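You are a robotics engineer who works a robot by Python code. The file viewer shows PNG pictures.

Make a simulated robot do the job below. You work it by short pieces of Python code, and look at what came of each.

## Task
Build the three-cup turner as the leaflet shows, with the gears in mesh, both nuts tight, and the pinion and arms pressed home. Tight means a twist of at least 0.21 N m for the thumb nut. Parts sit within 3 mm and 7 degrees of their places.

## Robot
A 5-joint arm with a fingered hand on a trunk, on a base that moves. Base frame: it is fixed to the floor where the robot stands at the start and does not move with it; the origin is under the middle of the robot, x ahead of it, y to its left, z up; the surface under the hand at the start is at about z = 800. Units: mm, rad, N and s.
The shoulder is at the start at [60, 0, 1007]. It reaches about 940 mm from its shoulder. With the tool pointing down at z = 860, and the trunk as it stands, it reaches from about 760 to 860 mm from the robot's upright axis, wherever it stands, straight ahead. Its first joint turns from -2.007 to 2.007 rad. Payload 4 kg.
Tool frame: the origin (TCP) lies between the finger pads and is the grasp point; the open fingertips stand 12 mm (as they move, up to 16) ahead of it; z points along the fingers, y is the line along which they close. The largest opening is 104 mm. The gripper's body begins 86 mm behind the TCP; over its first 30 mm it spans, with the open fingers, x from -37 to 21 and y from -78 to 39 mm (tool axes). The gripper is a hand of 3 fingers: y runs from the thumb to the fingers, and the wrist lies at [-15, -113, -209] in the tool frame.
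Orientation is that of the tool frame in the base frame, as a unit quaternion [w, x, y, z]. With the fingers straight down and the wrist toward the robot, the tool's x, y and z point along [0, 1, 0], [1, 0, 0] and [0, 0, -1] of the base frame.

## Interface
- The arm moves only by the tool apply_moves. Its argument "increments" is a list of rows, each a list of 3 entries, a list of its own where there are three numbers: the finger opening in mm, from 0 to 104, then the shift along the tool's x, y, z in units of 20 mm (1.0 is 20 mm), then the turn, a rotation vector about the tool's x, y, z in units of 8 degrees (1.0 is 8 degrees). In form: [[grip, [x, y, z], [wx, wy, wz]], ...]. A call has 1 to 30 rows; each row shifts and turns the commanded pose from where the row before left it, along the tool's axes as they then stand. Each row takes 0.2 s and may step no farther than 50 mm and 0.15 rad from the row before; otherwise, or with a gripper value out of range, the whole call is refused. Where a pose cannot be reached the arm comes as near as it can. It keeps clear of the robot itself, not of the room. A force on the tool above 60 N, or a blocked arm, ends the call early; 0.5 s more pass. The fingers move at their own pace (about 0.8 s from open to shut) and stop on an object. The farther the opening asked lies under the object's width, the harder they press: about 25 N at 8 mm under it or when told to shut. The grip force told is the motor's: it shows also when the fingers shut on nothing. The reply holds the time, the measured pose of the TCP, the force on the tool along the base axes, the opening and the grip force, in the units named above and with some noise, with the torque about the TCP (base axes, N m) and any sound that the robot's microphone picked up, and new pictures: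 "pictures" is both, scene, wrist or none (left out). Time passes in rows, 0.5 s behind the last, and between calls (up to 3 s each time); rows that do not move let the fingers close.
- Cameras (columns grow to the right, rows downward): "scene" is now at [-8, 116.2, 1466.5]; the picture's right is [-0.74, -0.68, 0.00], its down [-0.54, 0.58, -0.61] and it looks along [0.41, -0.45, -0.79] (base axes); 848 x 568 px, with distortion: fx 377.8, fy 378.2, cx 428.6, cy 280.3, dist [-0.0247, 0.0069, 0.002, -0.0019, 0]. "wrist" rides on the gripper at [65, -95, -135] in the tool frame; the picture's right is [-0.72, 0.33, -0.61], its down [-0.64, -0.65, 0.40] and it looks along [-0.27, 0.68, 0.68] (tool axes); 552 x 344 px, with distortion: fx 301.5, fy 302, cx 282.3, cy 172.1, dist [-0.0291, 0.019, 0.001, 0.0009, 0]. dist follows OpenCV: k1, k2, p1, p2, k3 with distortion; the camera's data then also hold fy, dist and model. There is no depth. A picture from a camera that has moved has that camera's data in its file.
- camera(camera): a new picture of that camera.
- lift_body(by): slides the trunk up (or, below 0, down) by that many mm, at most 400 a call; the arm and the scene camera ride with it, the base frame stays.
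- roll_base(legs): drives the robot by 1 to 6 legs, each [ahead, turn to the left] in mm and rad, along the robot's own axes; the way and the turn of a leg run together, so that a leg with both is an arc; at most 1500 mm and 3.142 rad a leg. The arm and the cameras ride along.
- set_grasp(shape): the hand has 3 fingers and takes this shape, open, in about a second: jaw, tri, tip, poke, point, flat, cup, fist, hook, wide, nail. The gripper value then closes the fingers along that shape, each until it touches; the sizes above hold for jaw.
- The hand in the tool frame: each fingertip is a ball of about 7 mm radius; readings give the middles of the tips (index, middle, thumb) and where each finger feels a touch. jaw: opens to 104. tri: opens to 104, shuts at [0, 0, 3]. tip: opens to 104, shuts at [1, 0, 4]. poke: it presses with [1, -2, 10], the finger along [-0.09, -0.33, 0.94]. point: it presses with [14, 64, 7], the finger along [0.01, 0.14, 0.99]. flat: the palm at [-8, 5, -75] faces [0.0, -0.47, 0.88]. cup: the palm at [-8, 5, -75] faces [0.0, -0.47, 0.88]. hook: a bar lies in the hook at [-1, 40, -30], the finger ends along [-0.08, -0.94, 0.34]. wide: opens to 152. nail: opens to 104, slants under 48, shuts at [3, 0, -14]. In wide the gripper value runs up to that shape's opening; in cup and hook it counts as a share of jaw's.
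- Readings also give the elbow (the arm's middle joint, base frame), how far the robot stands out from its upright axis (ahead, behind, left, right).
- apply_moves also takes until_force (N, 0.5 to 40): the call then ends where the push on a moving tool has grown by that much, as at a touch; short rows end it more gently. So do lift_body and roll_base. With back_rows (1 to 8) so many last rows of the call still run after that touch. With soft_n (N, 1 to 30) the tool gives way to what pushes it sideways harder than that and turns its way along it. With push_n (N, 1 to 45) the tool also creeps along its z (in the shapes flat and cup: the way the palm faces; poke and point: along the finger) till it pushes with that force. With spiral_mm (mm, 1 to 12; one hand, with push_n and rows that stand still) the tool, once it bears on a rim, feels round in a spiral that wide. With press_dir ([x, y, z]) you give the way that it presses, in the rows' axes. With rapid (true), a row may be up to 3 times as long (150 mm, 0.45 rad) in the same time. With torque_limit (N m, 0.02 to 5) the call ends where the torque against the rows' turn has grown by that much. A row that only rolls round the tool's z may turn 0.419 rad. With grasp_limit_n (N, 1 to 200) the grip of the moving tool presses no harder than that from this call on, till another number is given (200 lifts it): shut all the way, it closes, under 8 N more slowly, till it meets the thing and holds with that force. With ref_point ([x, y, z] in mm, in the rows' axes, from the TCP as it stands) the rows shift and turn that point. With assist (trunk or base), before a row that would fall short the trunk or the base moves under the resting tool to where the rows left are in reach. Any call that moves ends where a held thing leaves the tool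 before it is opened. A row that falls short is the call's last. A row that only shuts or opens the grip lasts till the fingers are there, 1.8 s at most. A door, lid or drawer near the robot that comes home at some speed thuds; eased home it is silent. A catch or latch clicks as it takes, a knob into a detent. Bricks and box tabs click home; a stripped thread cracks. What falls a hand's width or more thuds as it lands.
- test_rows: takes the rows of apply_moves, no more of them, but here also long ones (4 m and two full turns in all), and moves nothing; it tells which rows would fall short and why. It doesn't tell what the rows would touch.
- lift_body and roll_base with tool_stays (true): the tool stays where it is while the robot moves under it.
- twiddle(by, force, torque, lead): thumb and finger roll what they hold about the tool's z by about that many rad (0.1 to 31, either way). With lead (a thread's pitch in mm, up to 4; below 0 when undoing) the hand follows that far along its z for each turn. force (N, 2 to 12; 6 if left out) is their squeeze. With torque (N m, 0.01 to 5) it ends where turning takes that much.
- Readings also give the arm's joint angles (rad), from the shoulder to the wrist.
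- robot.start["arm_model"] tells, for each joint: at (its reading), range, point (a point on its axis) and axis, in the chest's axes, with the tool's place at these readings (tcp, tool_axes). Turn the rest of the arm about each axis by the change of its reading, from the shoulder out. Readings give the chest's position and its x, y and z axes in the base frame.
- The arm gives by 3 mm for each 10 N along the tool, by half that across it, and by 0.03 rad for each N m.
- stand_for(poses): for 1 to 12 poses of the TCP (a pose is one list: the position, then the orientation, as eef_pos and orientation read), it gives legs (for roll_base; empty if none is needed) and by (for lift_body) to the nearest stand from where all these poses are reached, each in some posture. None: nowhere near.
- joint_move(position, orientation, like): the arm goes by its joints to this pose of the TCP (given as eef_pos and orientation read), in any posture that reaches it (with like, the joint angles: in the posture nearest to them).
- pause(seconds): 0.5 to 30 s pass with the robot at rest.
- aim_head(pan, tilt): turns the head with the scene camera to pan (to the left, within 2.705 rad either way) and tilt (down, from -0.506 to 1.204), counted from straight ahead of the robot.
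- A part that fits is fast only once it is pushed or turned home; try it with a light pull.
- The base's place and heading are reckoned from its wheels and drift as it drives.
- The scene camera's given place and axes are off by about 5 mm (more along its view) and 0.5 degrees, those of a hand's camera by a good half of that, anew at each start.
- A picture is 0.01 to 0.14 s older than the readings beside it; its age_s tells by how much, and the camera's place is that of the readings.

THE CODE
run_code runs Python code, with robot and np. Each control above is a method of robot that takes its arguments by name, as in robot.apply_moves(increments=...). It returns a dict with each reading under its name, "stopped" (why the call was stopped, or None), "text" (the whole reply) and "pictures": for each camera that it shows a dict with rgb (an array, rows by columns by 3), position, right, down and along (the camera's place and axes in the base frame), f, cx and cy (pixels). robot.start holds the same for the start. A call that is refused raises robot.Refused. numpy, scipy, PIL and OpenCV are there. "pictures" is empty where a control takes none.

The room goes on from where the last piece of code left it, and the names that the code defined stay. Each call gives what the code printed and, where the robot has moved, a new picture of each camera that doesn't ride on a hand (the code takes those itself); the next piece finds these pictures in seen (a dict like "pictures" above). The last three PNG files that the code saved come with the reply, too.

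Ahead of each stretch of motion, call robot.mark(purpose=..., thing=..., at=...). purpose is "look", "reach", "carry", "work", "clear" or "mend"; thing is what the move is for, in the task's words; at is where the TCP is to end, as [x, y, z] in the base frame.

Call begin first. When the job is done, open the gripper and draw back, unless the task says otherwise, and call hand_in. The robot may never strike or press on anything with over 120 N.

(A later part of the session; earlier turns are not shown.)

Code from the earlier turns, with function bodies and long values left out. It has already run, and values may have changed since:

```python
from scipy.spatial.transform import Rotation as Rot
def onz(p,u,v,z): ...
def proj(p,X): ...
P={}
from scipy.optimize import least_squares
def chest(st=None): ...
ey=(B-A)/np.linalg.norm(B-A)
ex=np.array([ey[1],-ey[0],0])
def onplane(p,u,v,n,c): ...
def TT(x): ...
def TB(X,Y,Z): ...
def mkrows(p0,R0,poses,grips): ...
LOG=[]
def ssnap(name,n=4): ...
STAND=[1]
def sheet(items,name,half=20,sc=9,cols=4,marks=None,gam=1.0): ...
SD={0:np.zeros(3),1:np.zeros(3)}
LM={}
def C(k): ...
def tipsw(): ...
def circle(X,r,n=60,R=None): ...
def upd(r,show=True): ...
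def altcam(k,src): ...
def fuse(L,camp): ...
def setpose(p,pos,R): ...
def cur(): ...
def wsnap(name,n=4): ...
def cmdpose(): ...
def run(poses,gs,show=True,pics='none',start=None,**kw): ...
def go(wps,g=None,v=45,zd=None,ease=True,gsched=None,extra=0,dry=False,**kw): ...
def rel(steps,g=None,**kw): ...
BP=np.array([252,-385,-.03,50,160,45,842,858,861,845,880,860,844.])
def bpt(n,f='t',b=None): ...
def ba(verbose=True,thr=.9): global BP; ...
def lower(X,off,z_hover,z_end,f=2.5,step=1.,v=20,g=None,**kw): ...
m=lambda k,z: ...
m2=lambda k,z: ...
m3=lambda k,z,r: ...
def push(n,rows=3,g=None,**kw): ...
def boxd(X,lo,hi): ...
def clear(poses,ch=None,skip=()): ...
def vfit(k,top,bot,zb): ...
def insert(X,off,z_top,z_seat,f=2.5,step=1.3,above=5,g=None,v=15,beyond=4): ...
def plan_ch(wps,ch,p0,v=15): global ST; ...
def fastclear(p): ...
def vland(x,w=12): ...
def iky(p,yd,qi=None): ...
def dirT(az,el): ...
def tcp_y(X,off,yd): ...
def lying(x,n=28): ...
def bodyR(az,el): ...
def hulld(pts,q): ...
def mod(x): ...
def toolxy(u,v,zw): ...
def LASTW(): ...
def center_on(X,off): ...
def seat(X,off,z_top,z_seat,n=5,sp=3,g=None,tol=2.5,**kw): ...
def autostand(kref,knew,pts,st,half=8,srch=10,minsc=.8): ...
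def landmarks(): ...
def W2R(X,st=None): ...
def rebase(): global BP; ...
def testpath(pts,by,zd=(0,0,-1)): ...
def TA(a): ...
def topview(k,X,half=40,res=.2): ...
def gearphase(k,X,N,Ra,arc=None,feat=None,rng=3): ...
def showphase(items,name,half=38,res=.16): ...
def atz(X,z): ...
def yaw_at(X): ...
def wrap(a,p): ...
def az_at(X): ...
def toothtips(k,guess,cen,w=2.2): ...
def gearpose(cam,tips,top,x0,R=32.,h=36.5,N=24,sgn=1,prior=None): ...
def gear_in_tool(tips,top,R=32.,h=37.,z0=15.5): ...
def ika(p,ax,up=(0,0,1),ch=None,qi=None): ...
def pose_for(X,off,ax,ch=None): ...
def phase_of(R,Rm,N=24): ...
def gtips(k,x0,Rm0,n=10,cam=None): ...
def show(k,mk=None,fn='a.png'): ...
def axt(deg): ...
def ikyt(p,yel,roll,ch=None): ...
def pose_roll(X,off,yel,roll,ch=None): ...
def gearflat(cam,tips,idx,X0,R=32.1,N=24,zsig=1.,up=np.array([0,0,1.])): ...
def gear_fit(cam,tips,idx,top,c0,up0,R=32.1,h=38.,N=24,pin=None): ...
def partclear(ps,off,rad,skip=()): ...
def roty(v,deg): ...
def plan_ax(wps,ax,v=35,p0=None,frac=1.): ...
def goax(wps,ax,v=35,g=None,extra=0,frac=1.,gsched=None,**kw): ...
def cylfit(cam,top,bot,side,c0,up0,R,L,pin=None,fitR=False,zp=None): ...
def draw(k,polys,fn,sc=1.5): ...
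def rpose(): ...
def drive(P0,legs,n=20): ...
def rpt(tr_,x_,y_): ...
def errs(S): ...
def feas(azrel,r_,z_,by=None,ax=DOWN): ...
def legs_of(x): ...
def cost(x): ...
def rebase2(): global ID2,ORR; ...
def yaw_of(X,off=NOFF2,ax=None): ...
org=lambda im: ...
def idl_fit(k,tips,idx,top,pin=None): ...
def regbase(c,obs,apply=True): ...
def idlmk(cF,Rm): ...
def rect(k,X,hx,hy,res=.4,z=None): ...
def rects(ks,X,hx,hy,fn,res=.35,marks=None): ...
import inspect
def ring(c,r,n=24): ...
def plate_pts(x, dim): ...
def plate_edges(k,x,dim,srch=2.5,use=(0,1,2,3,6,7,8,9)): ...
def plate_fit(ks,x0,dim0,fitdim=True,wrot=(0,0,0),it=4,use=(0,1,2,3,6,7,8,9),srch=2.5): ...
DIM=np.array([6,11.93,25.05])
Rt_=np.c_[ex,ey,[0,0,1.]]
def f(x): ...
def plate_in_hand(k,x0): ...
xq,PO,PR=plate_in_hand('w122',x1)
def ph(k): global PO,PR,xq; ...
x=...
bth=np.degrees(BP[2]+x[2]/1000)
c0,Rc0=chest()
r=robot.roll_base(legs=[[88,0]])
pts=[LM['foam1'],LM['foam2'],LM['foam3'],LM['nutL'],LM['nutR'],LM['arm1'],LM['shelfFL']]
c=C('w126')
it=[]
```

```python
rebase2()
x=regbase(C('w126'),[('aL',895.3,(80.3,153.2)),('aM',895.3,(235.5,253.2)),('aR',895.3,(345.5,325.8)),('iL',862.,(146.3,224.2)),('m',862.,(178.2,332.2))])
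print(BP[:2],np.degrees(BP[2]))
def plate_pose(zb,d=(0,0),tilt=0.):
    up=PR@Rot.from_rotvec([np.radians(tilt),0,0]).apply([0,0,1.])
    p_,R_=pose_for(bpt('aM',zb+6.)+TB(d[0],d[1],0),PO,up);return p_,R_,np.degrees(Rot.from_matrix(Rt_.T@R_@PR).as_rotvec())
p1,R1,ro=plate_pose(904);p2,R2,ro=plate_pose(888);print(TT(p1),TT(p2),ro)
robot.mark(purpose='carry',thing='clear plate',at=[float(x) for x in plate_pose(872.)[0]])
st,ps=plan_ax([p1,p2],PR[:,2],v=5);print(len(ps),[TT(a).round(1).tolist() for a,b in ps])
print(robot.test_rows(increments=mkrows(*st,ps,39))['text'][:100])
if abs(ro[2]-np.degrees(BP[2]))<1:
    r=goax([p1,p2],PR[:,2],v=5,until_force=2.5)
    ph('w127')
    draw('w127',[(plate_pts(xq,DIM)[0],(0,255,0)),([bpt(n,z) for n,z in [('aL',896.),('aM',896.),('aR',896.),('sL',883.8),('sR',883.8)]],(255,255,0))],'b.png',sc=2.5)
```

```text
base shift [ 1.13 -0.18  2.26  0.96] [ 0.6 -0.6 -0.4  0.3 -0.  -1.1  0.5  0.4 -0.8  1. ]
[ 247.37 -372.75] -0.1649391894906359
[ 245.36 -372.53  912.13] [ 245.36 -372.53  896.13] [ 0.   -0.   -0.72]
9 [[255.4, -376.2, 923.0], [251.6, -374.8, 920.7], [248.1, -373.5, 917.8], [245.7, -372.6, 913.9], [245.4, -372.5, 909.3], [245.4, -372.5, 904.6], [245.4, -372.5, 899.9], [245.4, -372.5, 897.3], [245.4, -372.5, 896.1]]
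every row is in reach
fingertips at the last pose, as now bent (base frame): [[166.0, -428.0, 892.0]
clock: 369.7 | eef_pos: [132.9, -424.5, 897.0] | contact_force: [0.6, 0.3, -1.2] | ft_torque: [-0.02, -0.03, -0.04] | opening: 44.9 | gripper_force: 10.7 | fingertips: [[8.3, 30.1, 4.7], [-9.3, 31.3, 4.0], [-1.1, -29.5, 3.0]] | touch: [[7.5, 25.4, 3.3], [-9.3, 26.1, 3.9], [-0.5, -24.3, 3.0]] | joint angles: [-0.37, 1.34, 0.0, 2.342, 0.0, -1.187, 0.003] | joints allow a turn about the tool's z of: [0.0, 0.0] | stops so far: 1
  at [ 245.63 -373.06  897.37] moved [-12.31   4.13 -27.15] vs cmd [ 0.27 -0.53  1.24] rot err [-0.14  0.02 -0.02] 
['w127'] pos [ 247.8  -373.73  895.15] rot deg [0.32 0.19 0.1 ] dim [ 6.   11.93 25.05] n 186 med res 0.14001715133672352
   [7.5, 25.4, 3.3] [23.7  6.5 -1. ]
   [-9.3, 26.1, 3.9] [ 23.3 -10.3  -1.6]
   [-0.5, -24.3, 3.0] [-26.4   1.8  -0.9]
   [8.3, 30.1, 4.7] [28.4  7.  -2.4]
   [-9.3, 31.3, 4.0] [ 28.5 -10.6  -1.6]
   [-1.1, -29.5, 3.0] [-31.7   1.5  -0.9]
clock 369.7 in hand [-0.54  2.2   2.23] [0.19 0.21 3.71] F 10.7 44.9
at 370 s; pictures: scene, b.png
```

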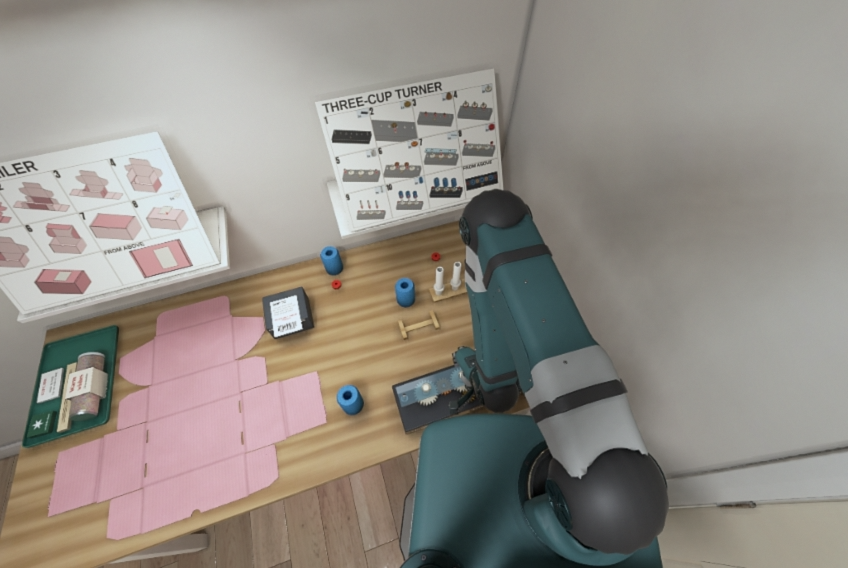

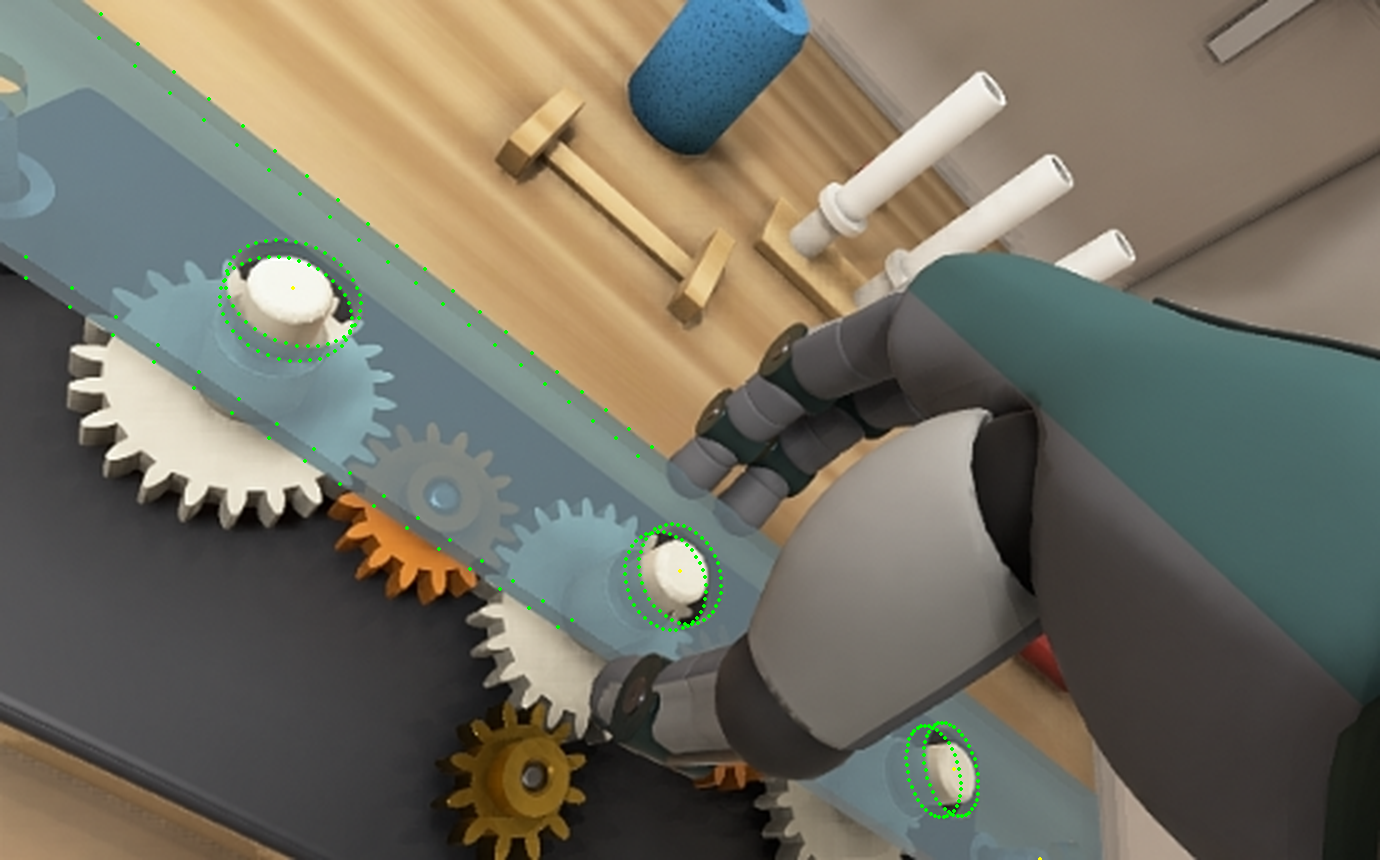

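```python
c=C('w127');it=[];Rp=Rt_@Rot.from_rotvec(xq[3:]).as_matrix();pc_=TB(*xq[:3])
for n,z,r_ in [('aL',895.3,7.3),('aM',895.3,7.3),('aR',895.3,7.3),('iL',862.,3),('m',862.,3)]:
    X=bpt(n,z);u,v=proj(c,X)[0];it.append(('w127',u,v,proj(c,np.r_[[X],circle(X,r_,16)])))
mk=np.r_[circle(bpt('sL',883.),4,12),circle(bpt('sL',864.8),9,20),circle(pc_+Rp@[0,158.45,0],4.75,16),circle(pc_+Rp@[0,158.45,-6],4.75,16)]
it.append(('w127',15,45,proj(c,mk)))
sheet(it[:5],'a.png',half=22,sc=10,cols=3);sheet(it[5:],'c.png',half=48,sc=9)
```

```text
at 370 s; pictures: a.png, c.png
```

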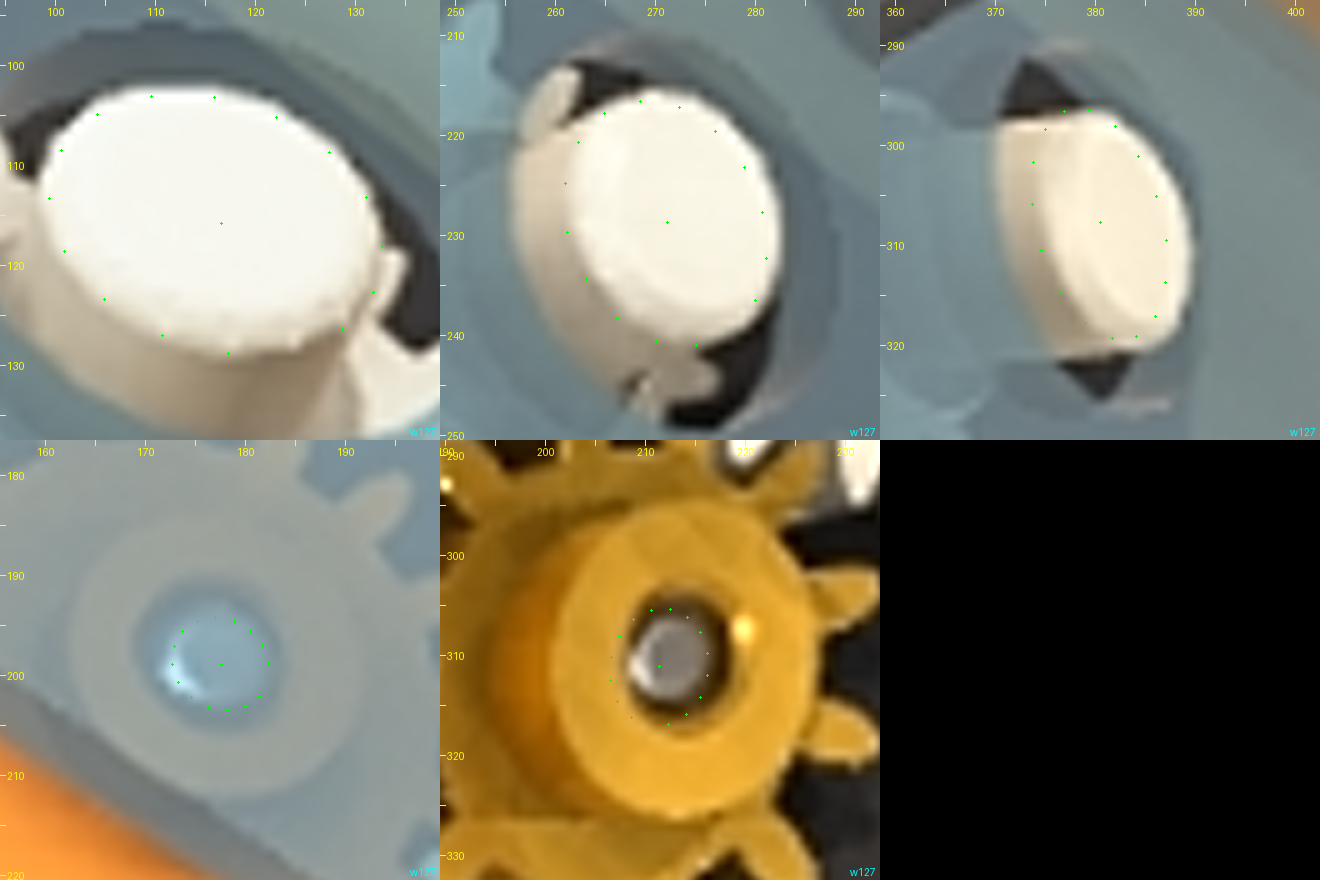

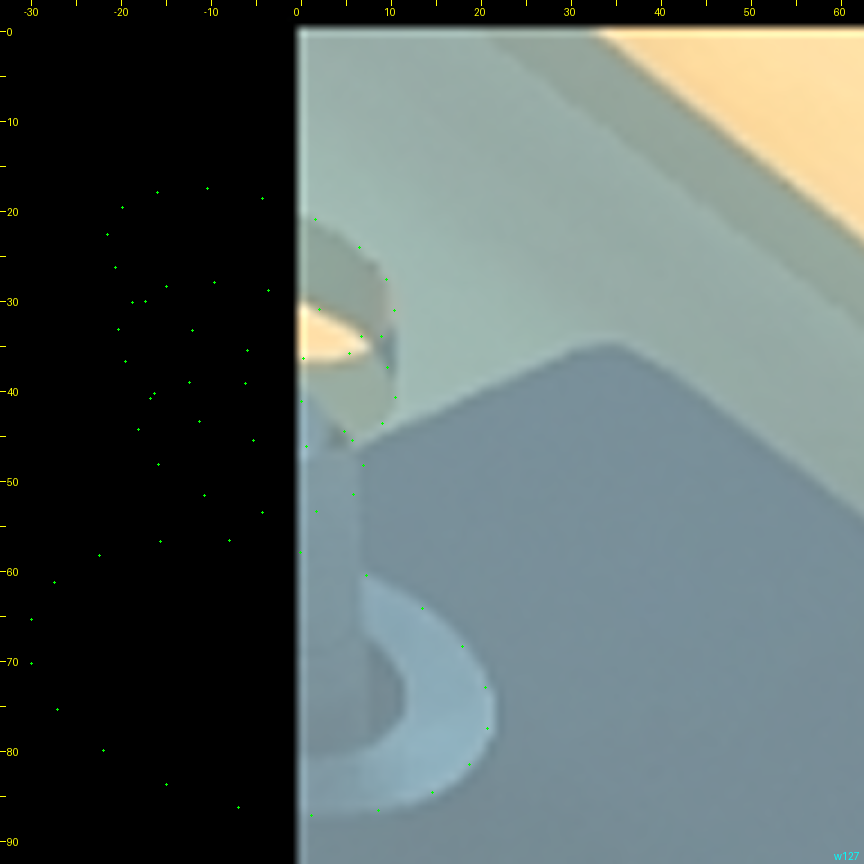

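```python
st=cmdpose()[:2];print(TT(st[0]),TT(cur()[0]))
zb=xq[2]-6;D=zb-869.;n=15
d=TB(-.4,.8,0);ax_=st[1].T@[0,0,1.]
ps=[]
for i in range(n):
    p_=st[0]+d*min(1,(i+1)/2)-[0,0,D*(i+1)/n];ps.append((p_,ika(p_,ax_)[1]))
r=run(ps,39,start=st,until_force=2.5)
ph('w128')
draw('w128',[(plate_pts(xq,DIM)[0],(0,255,0)),([bpt(n,z) for n,z in [('aL',896.),('aM',896.),('aR',896.),('sL',883.8),('sR',883.8)]],(255,255,0))],'b.png',sc=2.5)
```

```text
[ 245.39 -372.48  895.88] [ 245.63 -373.06  897.37]
clock: 373.0 | eef_pos: [135.6, -424.9, 876.4] | contact_force: [-0.5, -0.3, -1.2] | ft_torque: [0.02, -0.01, 0.01] | opening: 45.4 | gripper_force: 11.2 | fingertips: [[8.3, 30.1, 4.7], [-9.3, 31.3, 4.0], [-0.7, -30.3, 3.0]] | touch: [[8.3, 24.9, 3.5], [-8.5, 26.2, 4.1], [0.8, -23.2, 2.9]] | joint angles: [-0.374, 1.403, 0.0, 2.285, 0.0, -1.194, 0.005] | joints allow a turn about the tool's z of: [0.0, 0.0] | stops so far: 1
  at [ 246.01 -371.79  876.9 ] moved [  0.38   1.27 -20.47] vs cmd [ 1.02 -0.1   1.17] rot err [-0.15  0.1   0.15] 
['w128'] pos [ 247.8  -372.15  875.36] rot deg [ 0.72  0.41 -0.52] dim [ 6.   11.93 25.05] n 142 med res 0.11556170272272366
   [8.3, 24.9, 3.5] [23.5  7.3 -1.8]
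   [-8.5, 26.2, 4.1] [23.9 -9.5 -2.3]
   [0.8, -23.2, 2.9] [-24.9   2.4  -1.6]
   [8.3, 30.1, 4.7] [28.7  7.  -3. ]
   [-9.3, 31.3, 4.0] [ 29.  -10.6  -2.1]
   [-0.7, -30.3, 3.0] [-32.1   1.2  -1.7]
clock 373.0 in hand [-0.26  1.81  1.54] [0.53 0.48 3.02] F 11.2 45.4
at 373 s; pictures: scene, b.png
```

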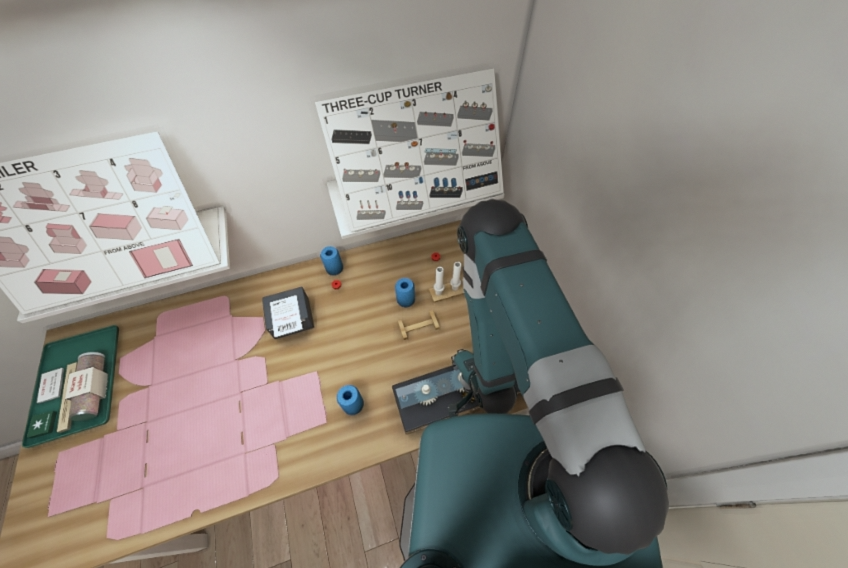

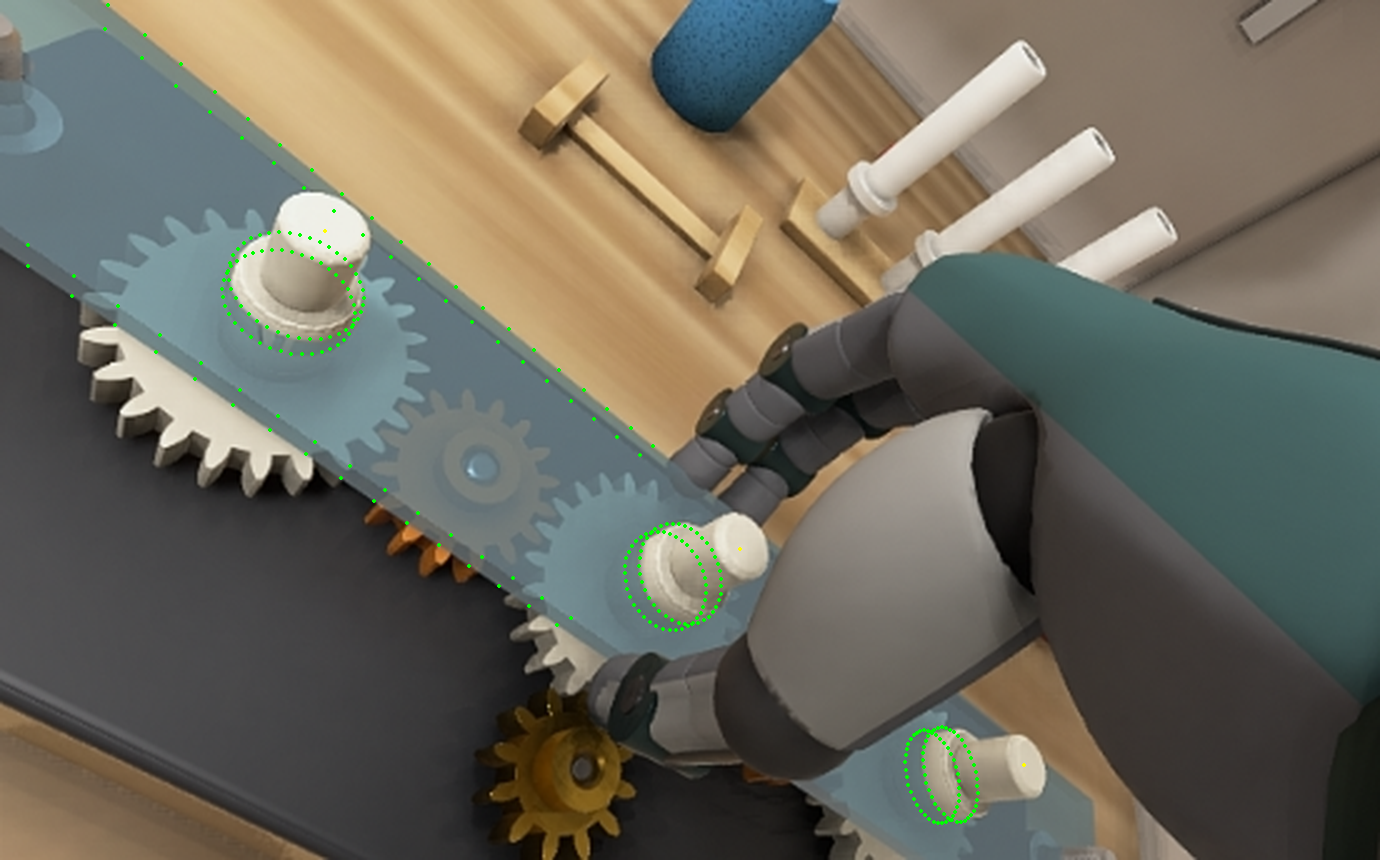

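```python
robot.mark(purpose='clear',thing='clear plate',at=[float(x) for x in cur()[0]+[0,0,45]])
st=cmdpose()[:2];ax_=st[1].T@[0,0,1.];ps=[]
for dz in (0,0,0,1.5,7,20,35,45):
    p_=st[0]+[0,0,dz];ps.append((p_,ika(p_,ax_)[1]))
r=run(ps,[50,54,56,56,56,56,56,56],start=st)
wsnap('w129');ssnap('s24')
xq2,_=plate_fit(['w129'],np.r_[xq[:2],871,0,0,np.radians(-.3)],DIM,fitdim=False,it=5,srch=3,use=(6,7,8,9,0,2),wrot=(0,0,0))
draw('w129',[(plate_pts(xq2,DIM)[0],(0,255,0)),([bpt(n,z) for n,z in [('aL',896.),('aM',896.),('aR',896.),('sL',883.8),('sR',883.8)]],(255,255,0))],'b.png',sc=2.5)
```

```text
clock: 375.8 | eef_pos: [132.9, -424.3, 921.3] | contact_force: [0.2, -0.3, 0.0] | ft_torque: [-0.01, 0.0, 0.02] | opening: 55.9 | gripper_force: 0.0 | fingertips: [[9.6, 35.4, 3.6], [-9.1, 34.9, 4.0], [0.7, -35.8, 3.1]] | joint angles: [-0.375, 1.264, 0.0, 2.409, 0.0, -1.176, 0.007] | joints allow a turn about the tool's z of: [0.0, 0.0] | stops so far: 1
  at [ 244.06 -371.59  921.13] moved [-1.94  0.19 44.23] vs cmd [-0.91 -0.12 -0.43] rot err [-0.1   0.1   0.16] 
['w129'] pos [ 246.48 -372.6   874.3 ] rot deg [ 0.68  0.79 -0.56] dim [ 6.   11.93 25.05] n 103 med res 0.10856670968460785
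at 376 s; pictures: scene, b.png
```

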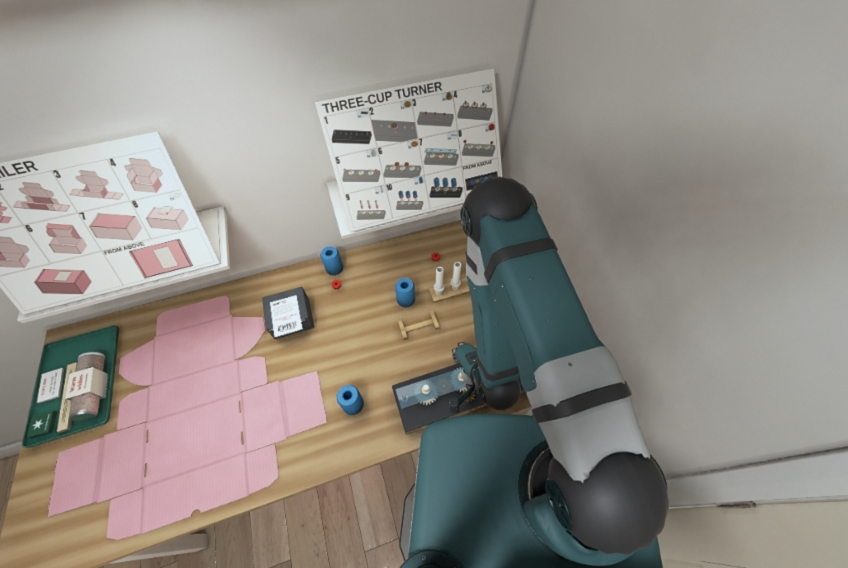

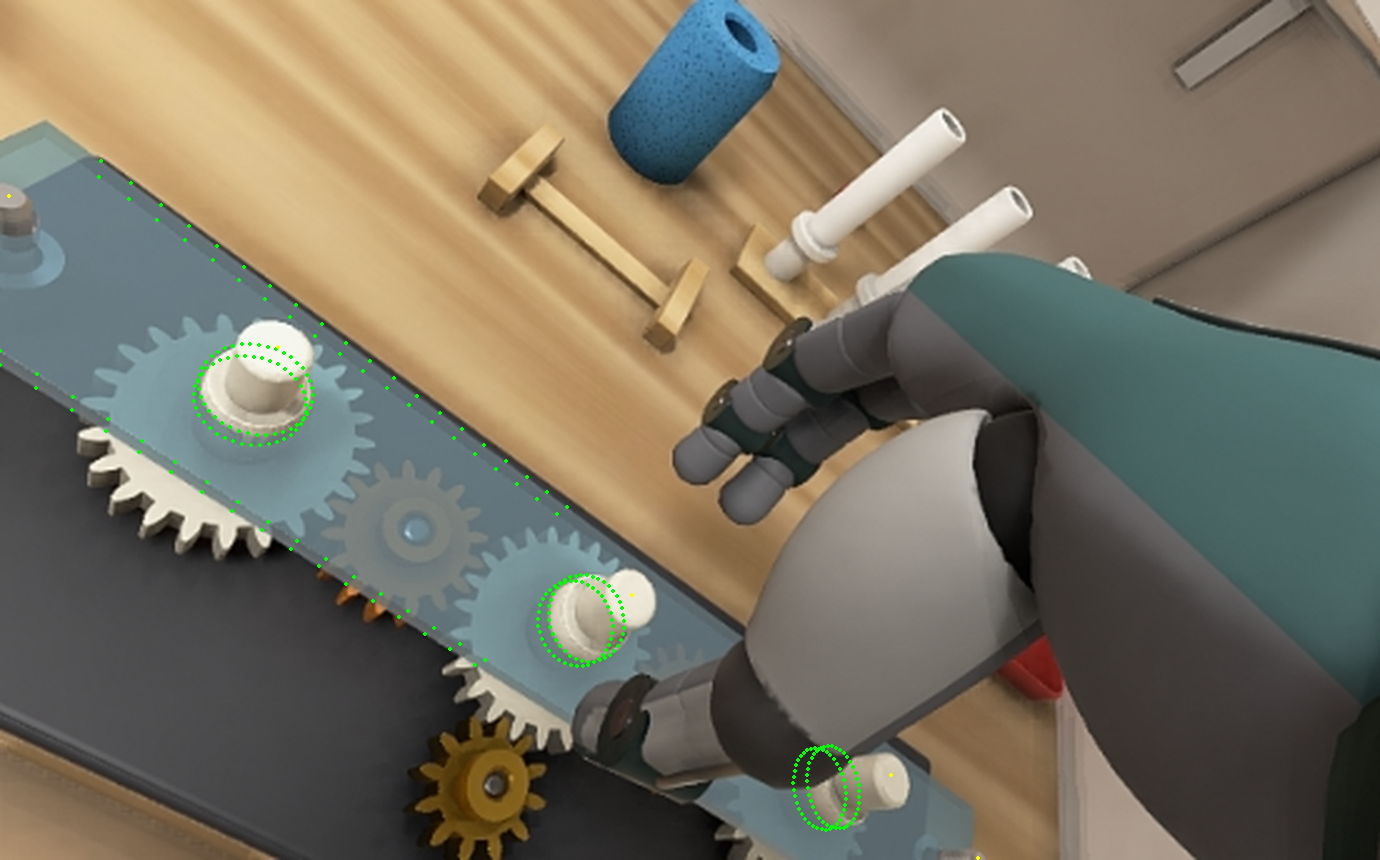

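```python
c=C('w129')
sheet([('w129',32,85),('w129',100,160),('w129',235,245),('w129',355,320)],'a.png',half=45,sc=7,cols=2)
sheet([('w128',35,40),('w127',35,45)],'c.png',half=45,sc=7,cols=2)
```

```text
at 376 s; pictures: a.png, c.png
```

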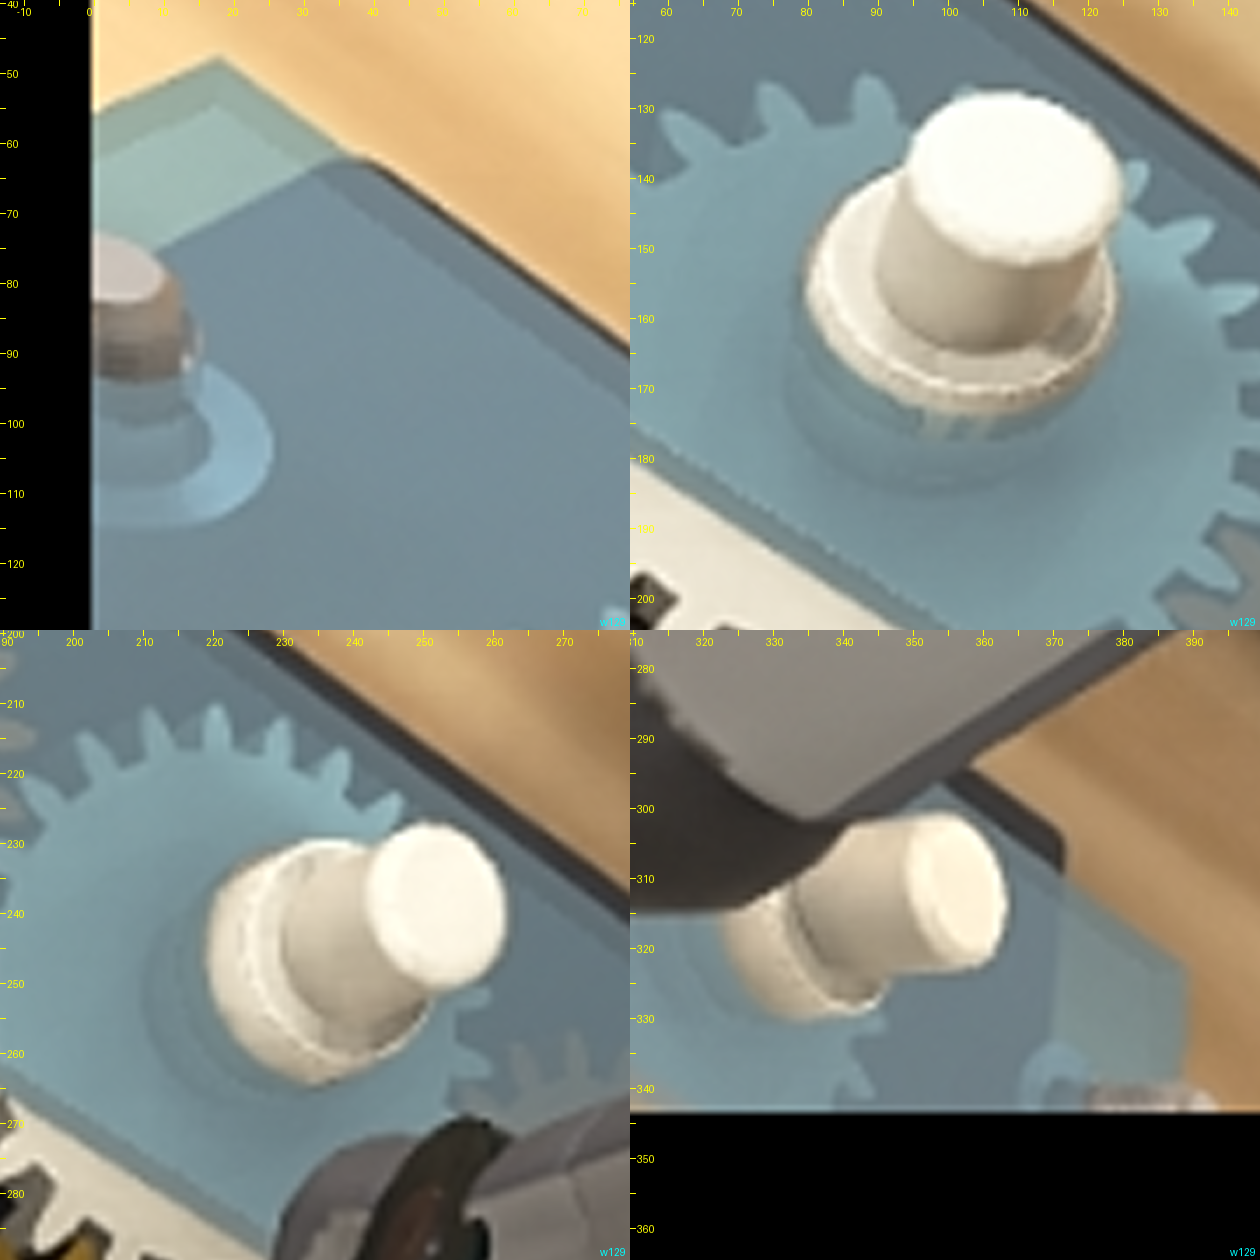

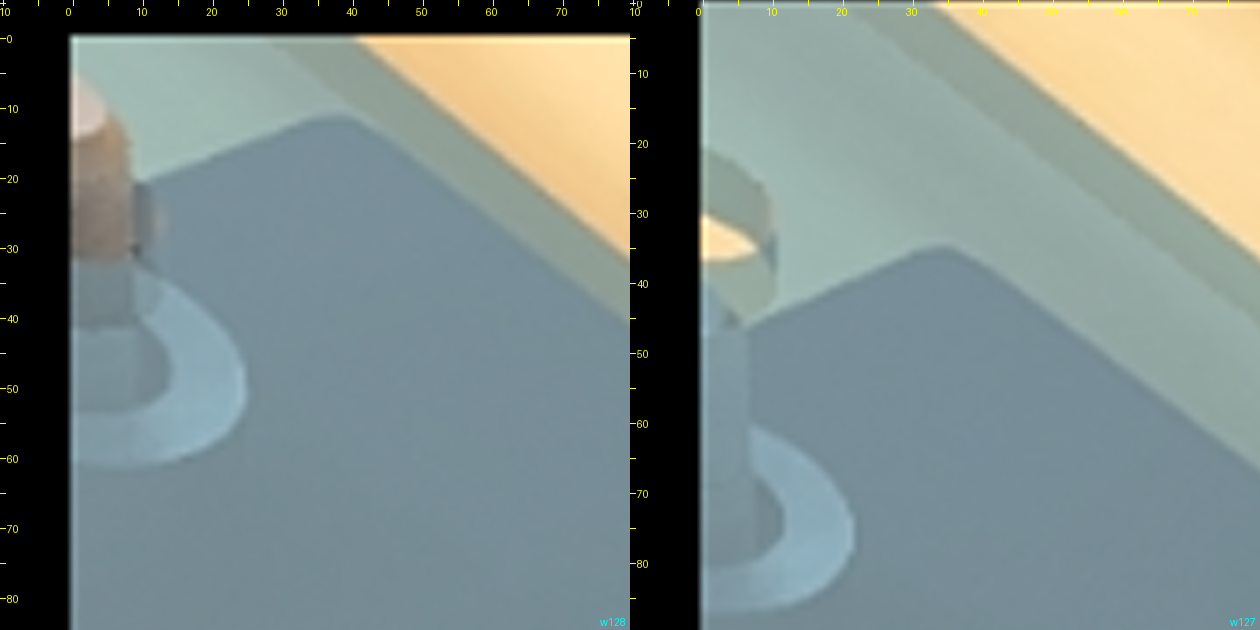

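```python
c=C('w129')
x=regbase(c,[('aL',895.3,(109.3,139.6)),('aM',895.3,(251.7,239.0)),('iL',862.,(166,212)),('m',862.,(197.7,313.7))],apply=False)
def f(v):
    R=Rt_@Rot.from_rotvec(v[3:6]).as_matrix();pc_=TB(*v[:3]);Lh=v[6]
    r=[proj(c,pc_+R@np.array(a))[0]-uv for a,uv in [((25.05,Lh,0),(17.7,47.8)),((25.05,Lh,-6),(17.5,54.7)),((25.05,-Lh,0),(389.3,323.2))]]
    X,_,_=plate_pts(v[:6],DIM);ii=[o[0] for o in OB];e=((proj(c,X[ii])-np.array([o[1] for o in OB]))*np.array([o[2] for o in OB])).sum(1)
    return np.r_[np.ravel(r)/.3,e/.3,(v[1]-BP[1]-x[1])/.5,(v[0]-BP[0]-x[0])/.5]
OB=plate_edges('w129',xq2,DIM,1.5,(6,7,8,9))
o=least_squares(f,np.r_[xq2,172],loss='cauchy');v=o.x;print(v[:3],np.degrees(v[3:6]),v[6],(o.fun[:6]*.3).round(1),np.median(abs(o.fun))*.3)
R=Rt_@Rot.from_rotvec(v[3:6]).as_matrix()
for n,y in (('sL',158.45),('sR',-158.45)): print(n,TT(TB(*v[:3])+R@[0,y,-6]).round(1),TT(bpt(n,864.8)+TB(x[0],x[1],x[3])).round(1))
X=bpt('sL',875.);print('px per mm X',proj(c,X+ex)-proj(c,X),'Y',proj(c,X+ey)-proj(c,X),'z',proj(c,X+[0,0,1])-proj(c,X))
# nuts
for nm in('nutL','nutR'):
    out=[]
    for k in P:
        if P[k].get('cam')=='wrist':
            cc=C(k);d=LM[nm]-cc['position'];z_=d@np.array(cc['along'])
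            if z_>50:
                u,v_=proj(cc,LM[nm])[0]
                if 10<u<542 and 10<v_<334 and z_/np.linalg.norm(d)>.6:
                    a=P[k]['rgb'][int(v_)-8:int(v_)+9,int(u)-8:int(u)+9].astype(int);red=((a[...,0]>1.8*a[...,1])&(a[...,0]>80)).mean()
                    if red>.2: out.append((round(np.linalg.norm(d)),k,u,v_))
    out.sort();print(nm,[(a,b) for a,b,_,_ in out[:10]]);sheet([(k,u,v_) for _,k,u,v_ in out[:6]],'a.png' if nm=='nutL' else 'c.png',half=24,sc=8,cols=3)
```

```text
base shift [-0.67  0.26  4.83  0.29] [-0.   0.4  0.  -0.2  0.8 -0.7 -0.7  0.4]
[ 246.64 -372.38  873.93] [ 1.    0.86 -0.41] 172.66529702322916 [ 0.2 -0.3  0.1 -0.2  0.2 -0.3] 0.08611494367580429
sL [ 247.7 -213.9  870.7] [ 247.2 -214.   865.1]
sR [ 245.4 -530.7  865.2] [ 246.2 -530.9  865.1]
px per mm X [[ 1.71 -0.94]] Y [[-1.95 -1.29]] z [[-0.05 -1.12]]
nutL [(240, 'w94'), (255, 'w93'), (285, 'w95'), (313, 'w2'), (363, 'w55'), (364, 'w56'), (390, 'w54'), (392, 'w57')]
nutR [(142, 'w27'), (158, 'w26'), (161, 'w28'), (266, 'w86'), (338, 'w6'), (415, 'w25'), (560, 'w105'), (560, 'w106'), (574, 'w66'), (584, 'w114')]
at 376 s; pictures: a.png, c.png
```

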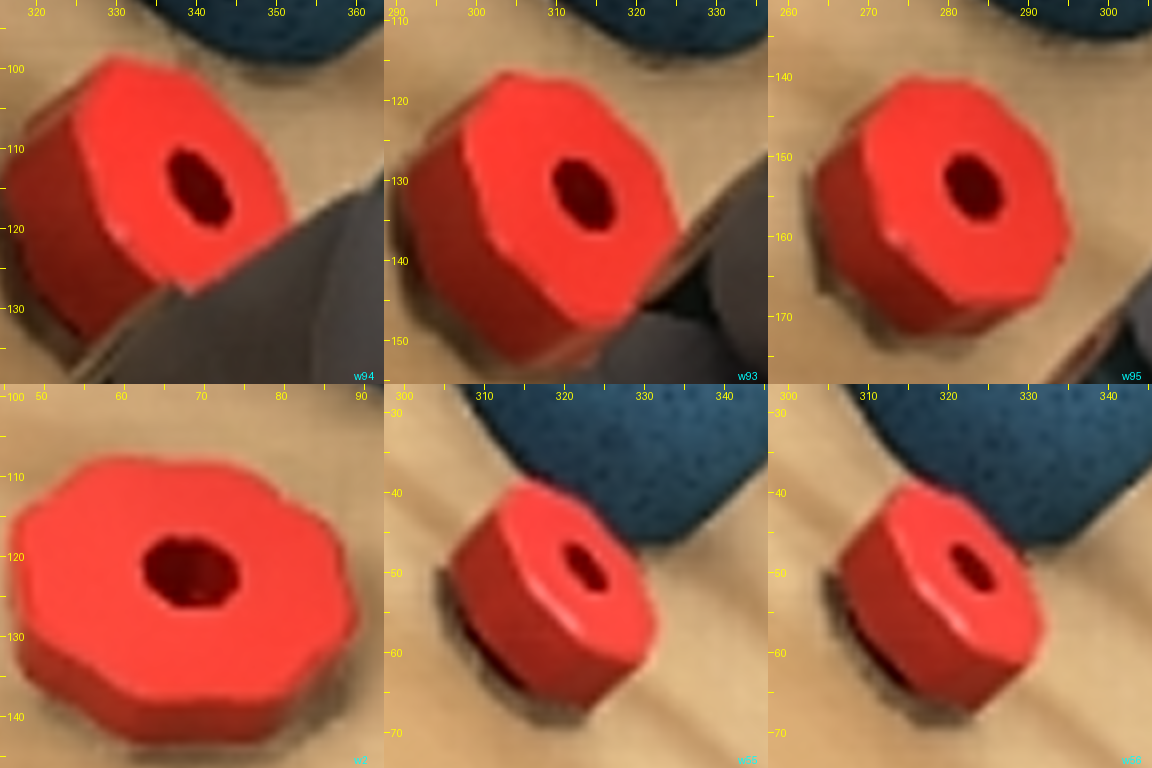

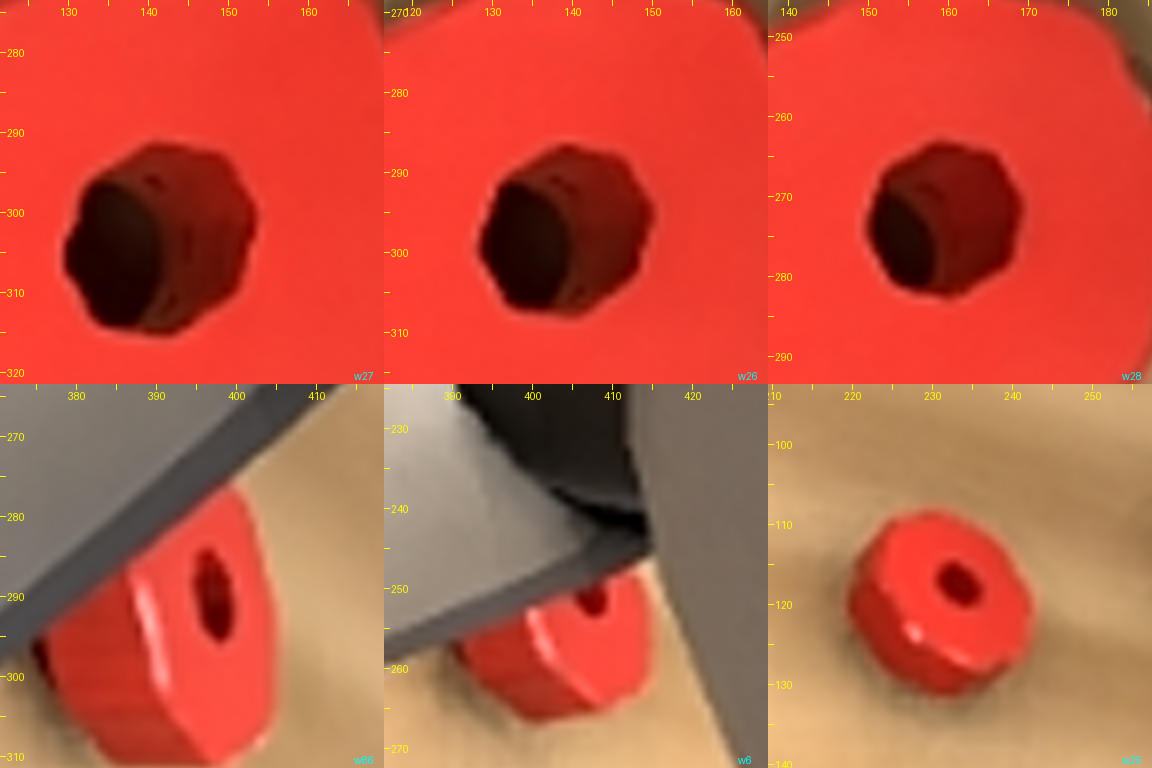

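```python
print(type(LOG[-1]),len(LOG))
for k in P:
    if P[k].get('cam')=='wrist' and 'log' in P[k]:
        L=P[k]['log']
        try: print(k,L['shape'],round(L['opening']),np.round(L['fingertips']).astype(int).tolist(),end=' | ')
        except Exception as e: pass
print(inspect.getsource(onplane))
```

```text
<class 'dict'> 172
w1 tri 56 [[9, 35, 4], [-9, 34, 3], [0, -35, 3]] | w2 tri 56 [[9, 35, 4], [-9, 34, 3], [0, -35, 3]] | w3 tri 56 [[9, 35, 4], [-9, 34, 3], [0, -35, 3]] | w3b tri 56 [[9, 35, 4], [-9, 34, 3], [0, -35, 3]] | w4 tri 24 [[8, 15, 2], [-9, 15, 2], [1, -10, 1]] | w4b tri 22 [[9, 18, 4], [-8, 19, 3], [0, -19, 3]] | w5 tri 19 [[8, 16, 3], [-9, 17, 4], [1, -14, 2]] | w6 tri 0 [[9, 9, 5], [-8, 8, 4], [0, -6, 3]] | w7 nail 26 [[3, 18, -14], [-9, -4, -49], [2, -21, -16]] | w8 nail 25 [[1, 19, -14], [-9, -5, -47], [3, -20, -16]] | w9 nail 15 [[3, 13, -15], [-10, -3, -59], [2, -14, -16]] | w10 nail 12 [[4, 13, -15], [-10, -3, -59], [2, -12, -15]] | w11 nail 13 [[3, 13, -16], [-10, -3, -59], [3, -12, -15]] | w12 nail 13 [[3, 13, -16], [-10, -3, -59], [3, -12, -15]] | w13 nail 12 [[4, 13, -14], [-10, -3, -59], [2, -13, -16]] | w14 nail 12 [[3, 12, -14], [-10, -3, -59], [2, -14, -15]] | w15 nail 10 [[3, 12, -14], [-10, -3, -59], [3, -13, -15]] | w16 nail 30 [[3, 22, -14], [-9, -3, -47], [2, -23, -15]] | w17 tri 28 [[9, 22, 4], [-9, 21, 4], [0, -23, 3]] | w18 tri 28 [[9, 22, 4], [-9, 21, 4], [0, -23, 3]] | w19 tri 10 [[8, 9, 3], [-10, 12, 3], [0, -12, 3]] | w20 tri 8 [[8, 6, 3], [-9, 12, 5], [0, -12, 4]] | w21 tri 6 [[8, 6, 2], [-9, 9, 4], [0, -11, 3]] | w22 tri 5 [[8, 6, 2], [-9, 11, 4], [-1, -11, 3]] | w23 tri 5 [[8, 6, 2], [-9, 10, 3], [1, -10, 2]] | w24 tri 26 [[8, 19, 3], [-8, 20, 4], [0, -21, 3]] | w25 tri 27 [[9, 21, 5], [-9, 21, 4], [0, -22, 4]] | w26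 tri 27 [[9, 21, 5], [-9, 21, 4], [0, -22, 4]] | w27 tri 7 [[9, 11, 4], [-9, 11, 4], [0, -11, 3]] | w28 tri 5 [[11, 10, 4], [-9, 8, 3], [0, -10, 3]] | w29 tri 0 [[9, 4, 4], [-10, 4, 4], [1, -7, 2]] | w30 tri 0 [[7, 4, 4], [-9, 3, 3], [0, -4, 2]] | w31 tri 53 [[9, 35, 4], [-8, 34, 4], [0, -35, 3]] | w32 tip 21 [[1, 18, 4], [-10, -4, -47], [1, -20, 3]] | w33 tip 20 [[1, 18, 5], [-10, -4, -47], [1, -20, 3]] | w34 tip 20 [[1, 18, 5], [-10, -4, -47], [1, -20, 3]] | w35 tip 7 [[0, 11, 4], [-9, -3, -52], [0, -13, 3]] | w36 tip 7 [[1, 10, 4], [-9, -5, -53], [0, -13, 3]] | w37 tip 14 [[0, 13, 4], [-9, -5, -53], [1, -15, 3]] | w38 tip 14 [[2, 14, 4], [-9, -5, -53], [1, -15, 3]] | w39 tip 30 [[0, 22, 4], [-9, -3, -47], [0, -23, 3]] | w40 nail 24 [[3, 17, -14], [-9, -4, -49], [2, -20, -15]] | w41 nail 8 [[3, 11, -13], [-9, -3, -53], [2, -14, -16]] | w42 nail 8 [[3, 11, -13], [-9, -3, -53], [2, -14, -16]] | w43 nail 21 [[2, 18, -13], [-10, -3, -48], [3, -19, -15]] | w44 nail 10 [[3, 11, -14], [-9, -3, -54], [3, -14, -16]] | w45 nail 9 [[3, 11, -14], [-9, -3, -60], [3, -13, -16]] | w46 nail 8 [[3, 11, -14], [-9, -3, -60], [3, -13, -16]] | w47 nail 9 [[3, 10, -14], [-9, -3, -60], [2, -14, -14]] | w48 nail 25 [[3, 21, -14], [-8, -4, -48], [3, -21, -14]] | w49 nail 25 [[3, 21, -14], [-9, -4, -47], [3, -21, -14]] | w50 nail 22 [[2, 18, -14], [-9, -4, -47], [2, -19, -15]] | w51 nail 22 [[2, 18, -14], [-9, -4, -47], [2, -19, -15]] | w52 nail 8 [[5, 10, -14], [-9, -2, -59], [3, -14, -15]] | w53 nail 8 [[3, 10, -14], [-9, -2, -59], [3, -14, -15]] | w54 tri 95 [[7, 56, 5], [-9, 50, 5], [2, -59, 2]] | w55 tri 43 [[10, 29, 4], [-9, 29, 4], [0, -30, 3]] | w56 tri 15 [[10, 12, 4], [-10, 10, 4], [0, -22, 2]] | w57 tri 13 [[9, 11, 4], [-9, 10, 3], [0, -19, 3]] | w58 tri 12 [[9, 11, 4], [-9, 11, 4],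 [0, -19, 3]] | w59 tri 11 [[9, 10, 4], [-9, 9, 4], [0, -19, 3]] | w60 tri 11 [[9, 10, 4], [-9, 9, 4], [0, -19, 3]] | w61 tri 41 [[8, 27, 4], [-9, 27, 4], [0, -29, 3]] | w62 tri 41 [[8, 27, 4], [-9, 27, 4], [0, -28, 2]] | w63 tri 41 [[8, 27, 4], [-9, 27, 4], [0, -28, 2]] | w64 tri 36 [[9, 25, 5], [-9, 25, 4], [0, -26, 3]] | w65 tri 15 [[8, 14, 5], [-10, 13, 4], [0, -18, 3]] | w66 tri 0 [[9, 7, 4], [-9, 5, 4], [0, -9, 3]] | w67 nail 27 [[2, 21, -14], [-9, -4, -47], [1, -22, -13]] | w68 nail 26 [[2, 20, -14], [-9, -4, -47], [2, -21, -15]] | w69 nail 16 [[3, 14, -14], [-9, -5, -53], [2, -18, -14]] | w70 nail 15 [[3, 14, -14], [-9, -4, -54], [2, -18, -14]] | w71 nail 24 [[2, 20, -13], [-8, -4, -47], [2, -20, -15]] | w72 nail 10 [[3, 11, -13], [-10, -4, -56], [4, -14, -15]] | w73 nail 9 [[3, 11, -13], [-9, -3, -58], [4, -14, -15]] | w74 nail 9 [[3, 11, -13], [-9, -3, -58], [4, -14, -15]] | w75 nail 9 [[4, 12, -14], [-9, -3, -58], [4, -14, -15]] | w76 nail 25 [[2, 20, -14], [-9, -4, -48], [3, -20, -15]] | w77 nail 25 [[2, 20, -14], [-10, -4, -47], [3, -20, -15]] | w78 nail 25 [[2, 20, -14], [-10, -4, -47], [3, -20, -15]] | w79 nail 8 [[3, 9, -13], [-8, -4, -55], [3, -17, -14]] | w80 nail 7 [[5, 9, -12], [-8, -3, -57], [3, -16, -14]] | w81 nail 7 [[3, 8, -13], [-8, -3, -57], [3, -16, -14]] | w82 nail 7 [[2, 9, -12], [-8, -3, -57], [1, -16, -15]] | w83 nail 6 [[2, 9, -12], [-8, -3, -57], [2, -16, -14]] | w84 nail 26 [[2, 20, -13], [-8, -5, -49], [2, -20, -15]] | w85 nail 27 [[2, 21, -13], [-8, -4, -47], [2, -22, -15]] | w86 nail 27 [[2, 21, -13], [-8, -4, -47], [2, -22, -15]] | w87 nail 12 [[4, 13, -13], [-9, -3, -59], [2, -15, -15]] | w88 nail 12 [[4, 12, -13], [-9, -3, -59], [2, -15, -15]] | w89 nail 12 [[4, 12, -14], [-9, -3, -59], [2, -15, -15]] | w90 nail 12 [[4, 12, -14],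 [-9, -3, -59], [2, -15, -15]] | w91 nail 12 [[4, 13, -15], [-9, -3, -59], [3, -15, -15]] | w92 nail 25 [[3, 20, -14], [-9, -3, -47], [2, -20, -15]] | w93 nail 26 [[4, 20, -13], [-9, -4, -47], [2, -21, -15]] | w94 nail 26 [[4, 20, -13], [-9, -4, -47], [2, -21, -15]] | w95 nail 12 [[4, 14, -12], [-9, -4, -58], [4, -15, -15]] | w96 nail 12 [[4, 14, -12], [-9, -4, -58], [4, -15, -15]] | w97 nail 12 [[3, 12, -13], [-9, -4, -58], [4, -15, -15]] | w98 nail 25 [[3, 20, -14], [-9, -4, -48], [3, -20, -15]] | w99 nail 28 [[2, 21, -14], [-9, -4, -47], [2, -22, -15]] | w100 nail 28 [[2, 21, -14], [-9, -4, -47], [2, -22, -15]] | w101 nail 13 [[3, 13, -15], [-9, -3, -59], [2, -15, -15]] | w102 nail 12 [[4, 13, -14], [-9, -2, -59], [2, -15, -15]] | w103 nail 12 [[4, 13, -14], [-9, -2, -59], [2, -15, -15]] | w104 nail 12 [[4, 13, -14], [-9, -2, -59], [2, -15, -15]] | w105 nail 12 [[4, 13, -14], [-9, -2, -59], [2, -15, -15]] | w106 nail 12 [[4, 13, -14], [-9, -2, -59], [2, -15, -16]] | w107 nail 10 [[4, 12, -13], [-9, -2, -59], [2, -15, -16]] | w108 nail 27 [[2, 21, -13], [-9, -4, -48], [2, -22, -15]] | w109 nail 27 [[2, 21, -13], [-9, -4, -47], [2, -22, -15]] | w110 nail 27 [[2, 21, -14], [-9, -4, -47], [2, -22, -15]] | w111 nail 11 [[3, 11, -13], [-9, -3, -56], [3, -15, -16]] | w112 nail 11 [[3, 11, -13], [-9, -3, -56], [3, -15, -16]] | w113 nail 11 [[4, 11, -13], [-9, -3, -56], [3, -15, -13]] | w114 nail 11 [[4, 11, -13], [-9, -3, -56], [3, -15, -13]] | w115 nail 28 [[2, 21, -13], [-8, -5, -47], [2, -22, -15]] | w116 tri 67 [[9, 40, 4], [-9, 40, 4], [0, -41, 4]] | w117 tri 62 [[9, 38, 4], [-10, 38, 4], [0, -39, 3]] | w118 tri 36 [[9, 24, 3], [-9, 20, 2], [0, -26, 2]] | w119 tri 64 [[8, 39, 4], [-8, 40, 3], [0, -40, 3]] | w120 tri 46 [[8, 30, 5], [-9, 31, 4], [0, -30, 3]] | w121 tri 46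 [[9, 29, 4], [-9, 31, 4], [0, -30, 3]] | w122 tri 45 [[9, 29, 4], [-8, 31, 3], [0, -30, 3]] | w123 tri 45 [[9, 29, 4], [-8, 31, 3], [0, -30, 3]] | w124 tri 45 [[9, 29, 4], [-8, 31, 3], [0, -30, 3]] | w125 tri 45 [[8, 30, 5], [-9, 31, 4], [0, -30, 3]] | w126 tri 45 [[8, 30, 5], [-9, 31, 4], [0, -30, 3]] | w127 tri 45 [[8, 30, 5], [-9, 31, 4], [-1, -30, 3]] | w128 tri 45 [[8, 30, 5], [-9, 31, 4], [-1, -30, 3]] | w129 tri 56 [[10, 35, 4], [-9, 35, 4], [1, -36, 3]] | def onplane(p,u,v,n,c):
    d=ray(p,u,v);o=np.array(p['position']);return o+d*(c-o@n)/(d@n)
at 376 s; pictures: none, as the robot has not moved
```

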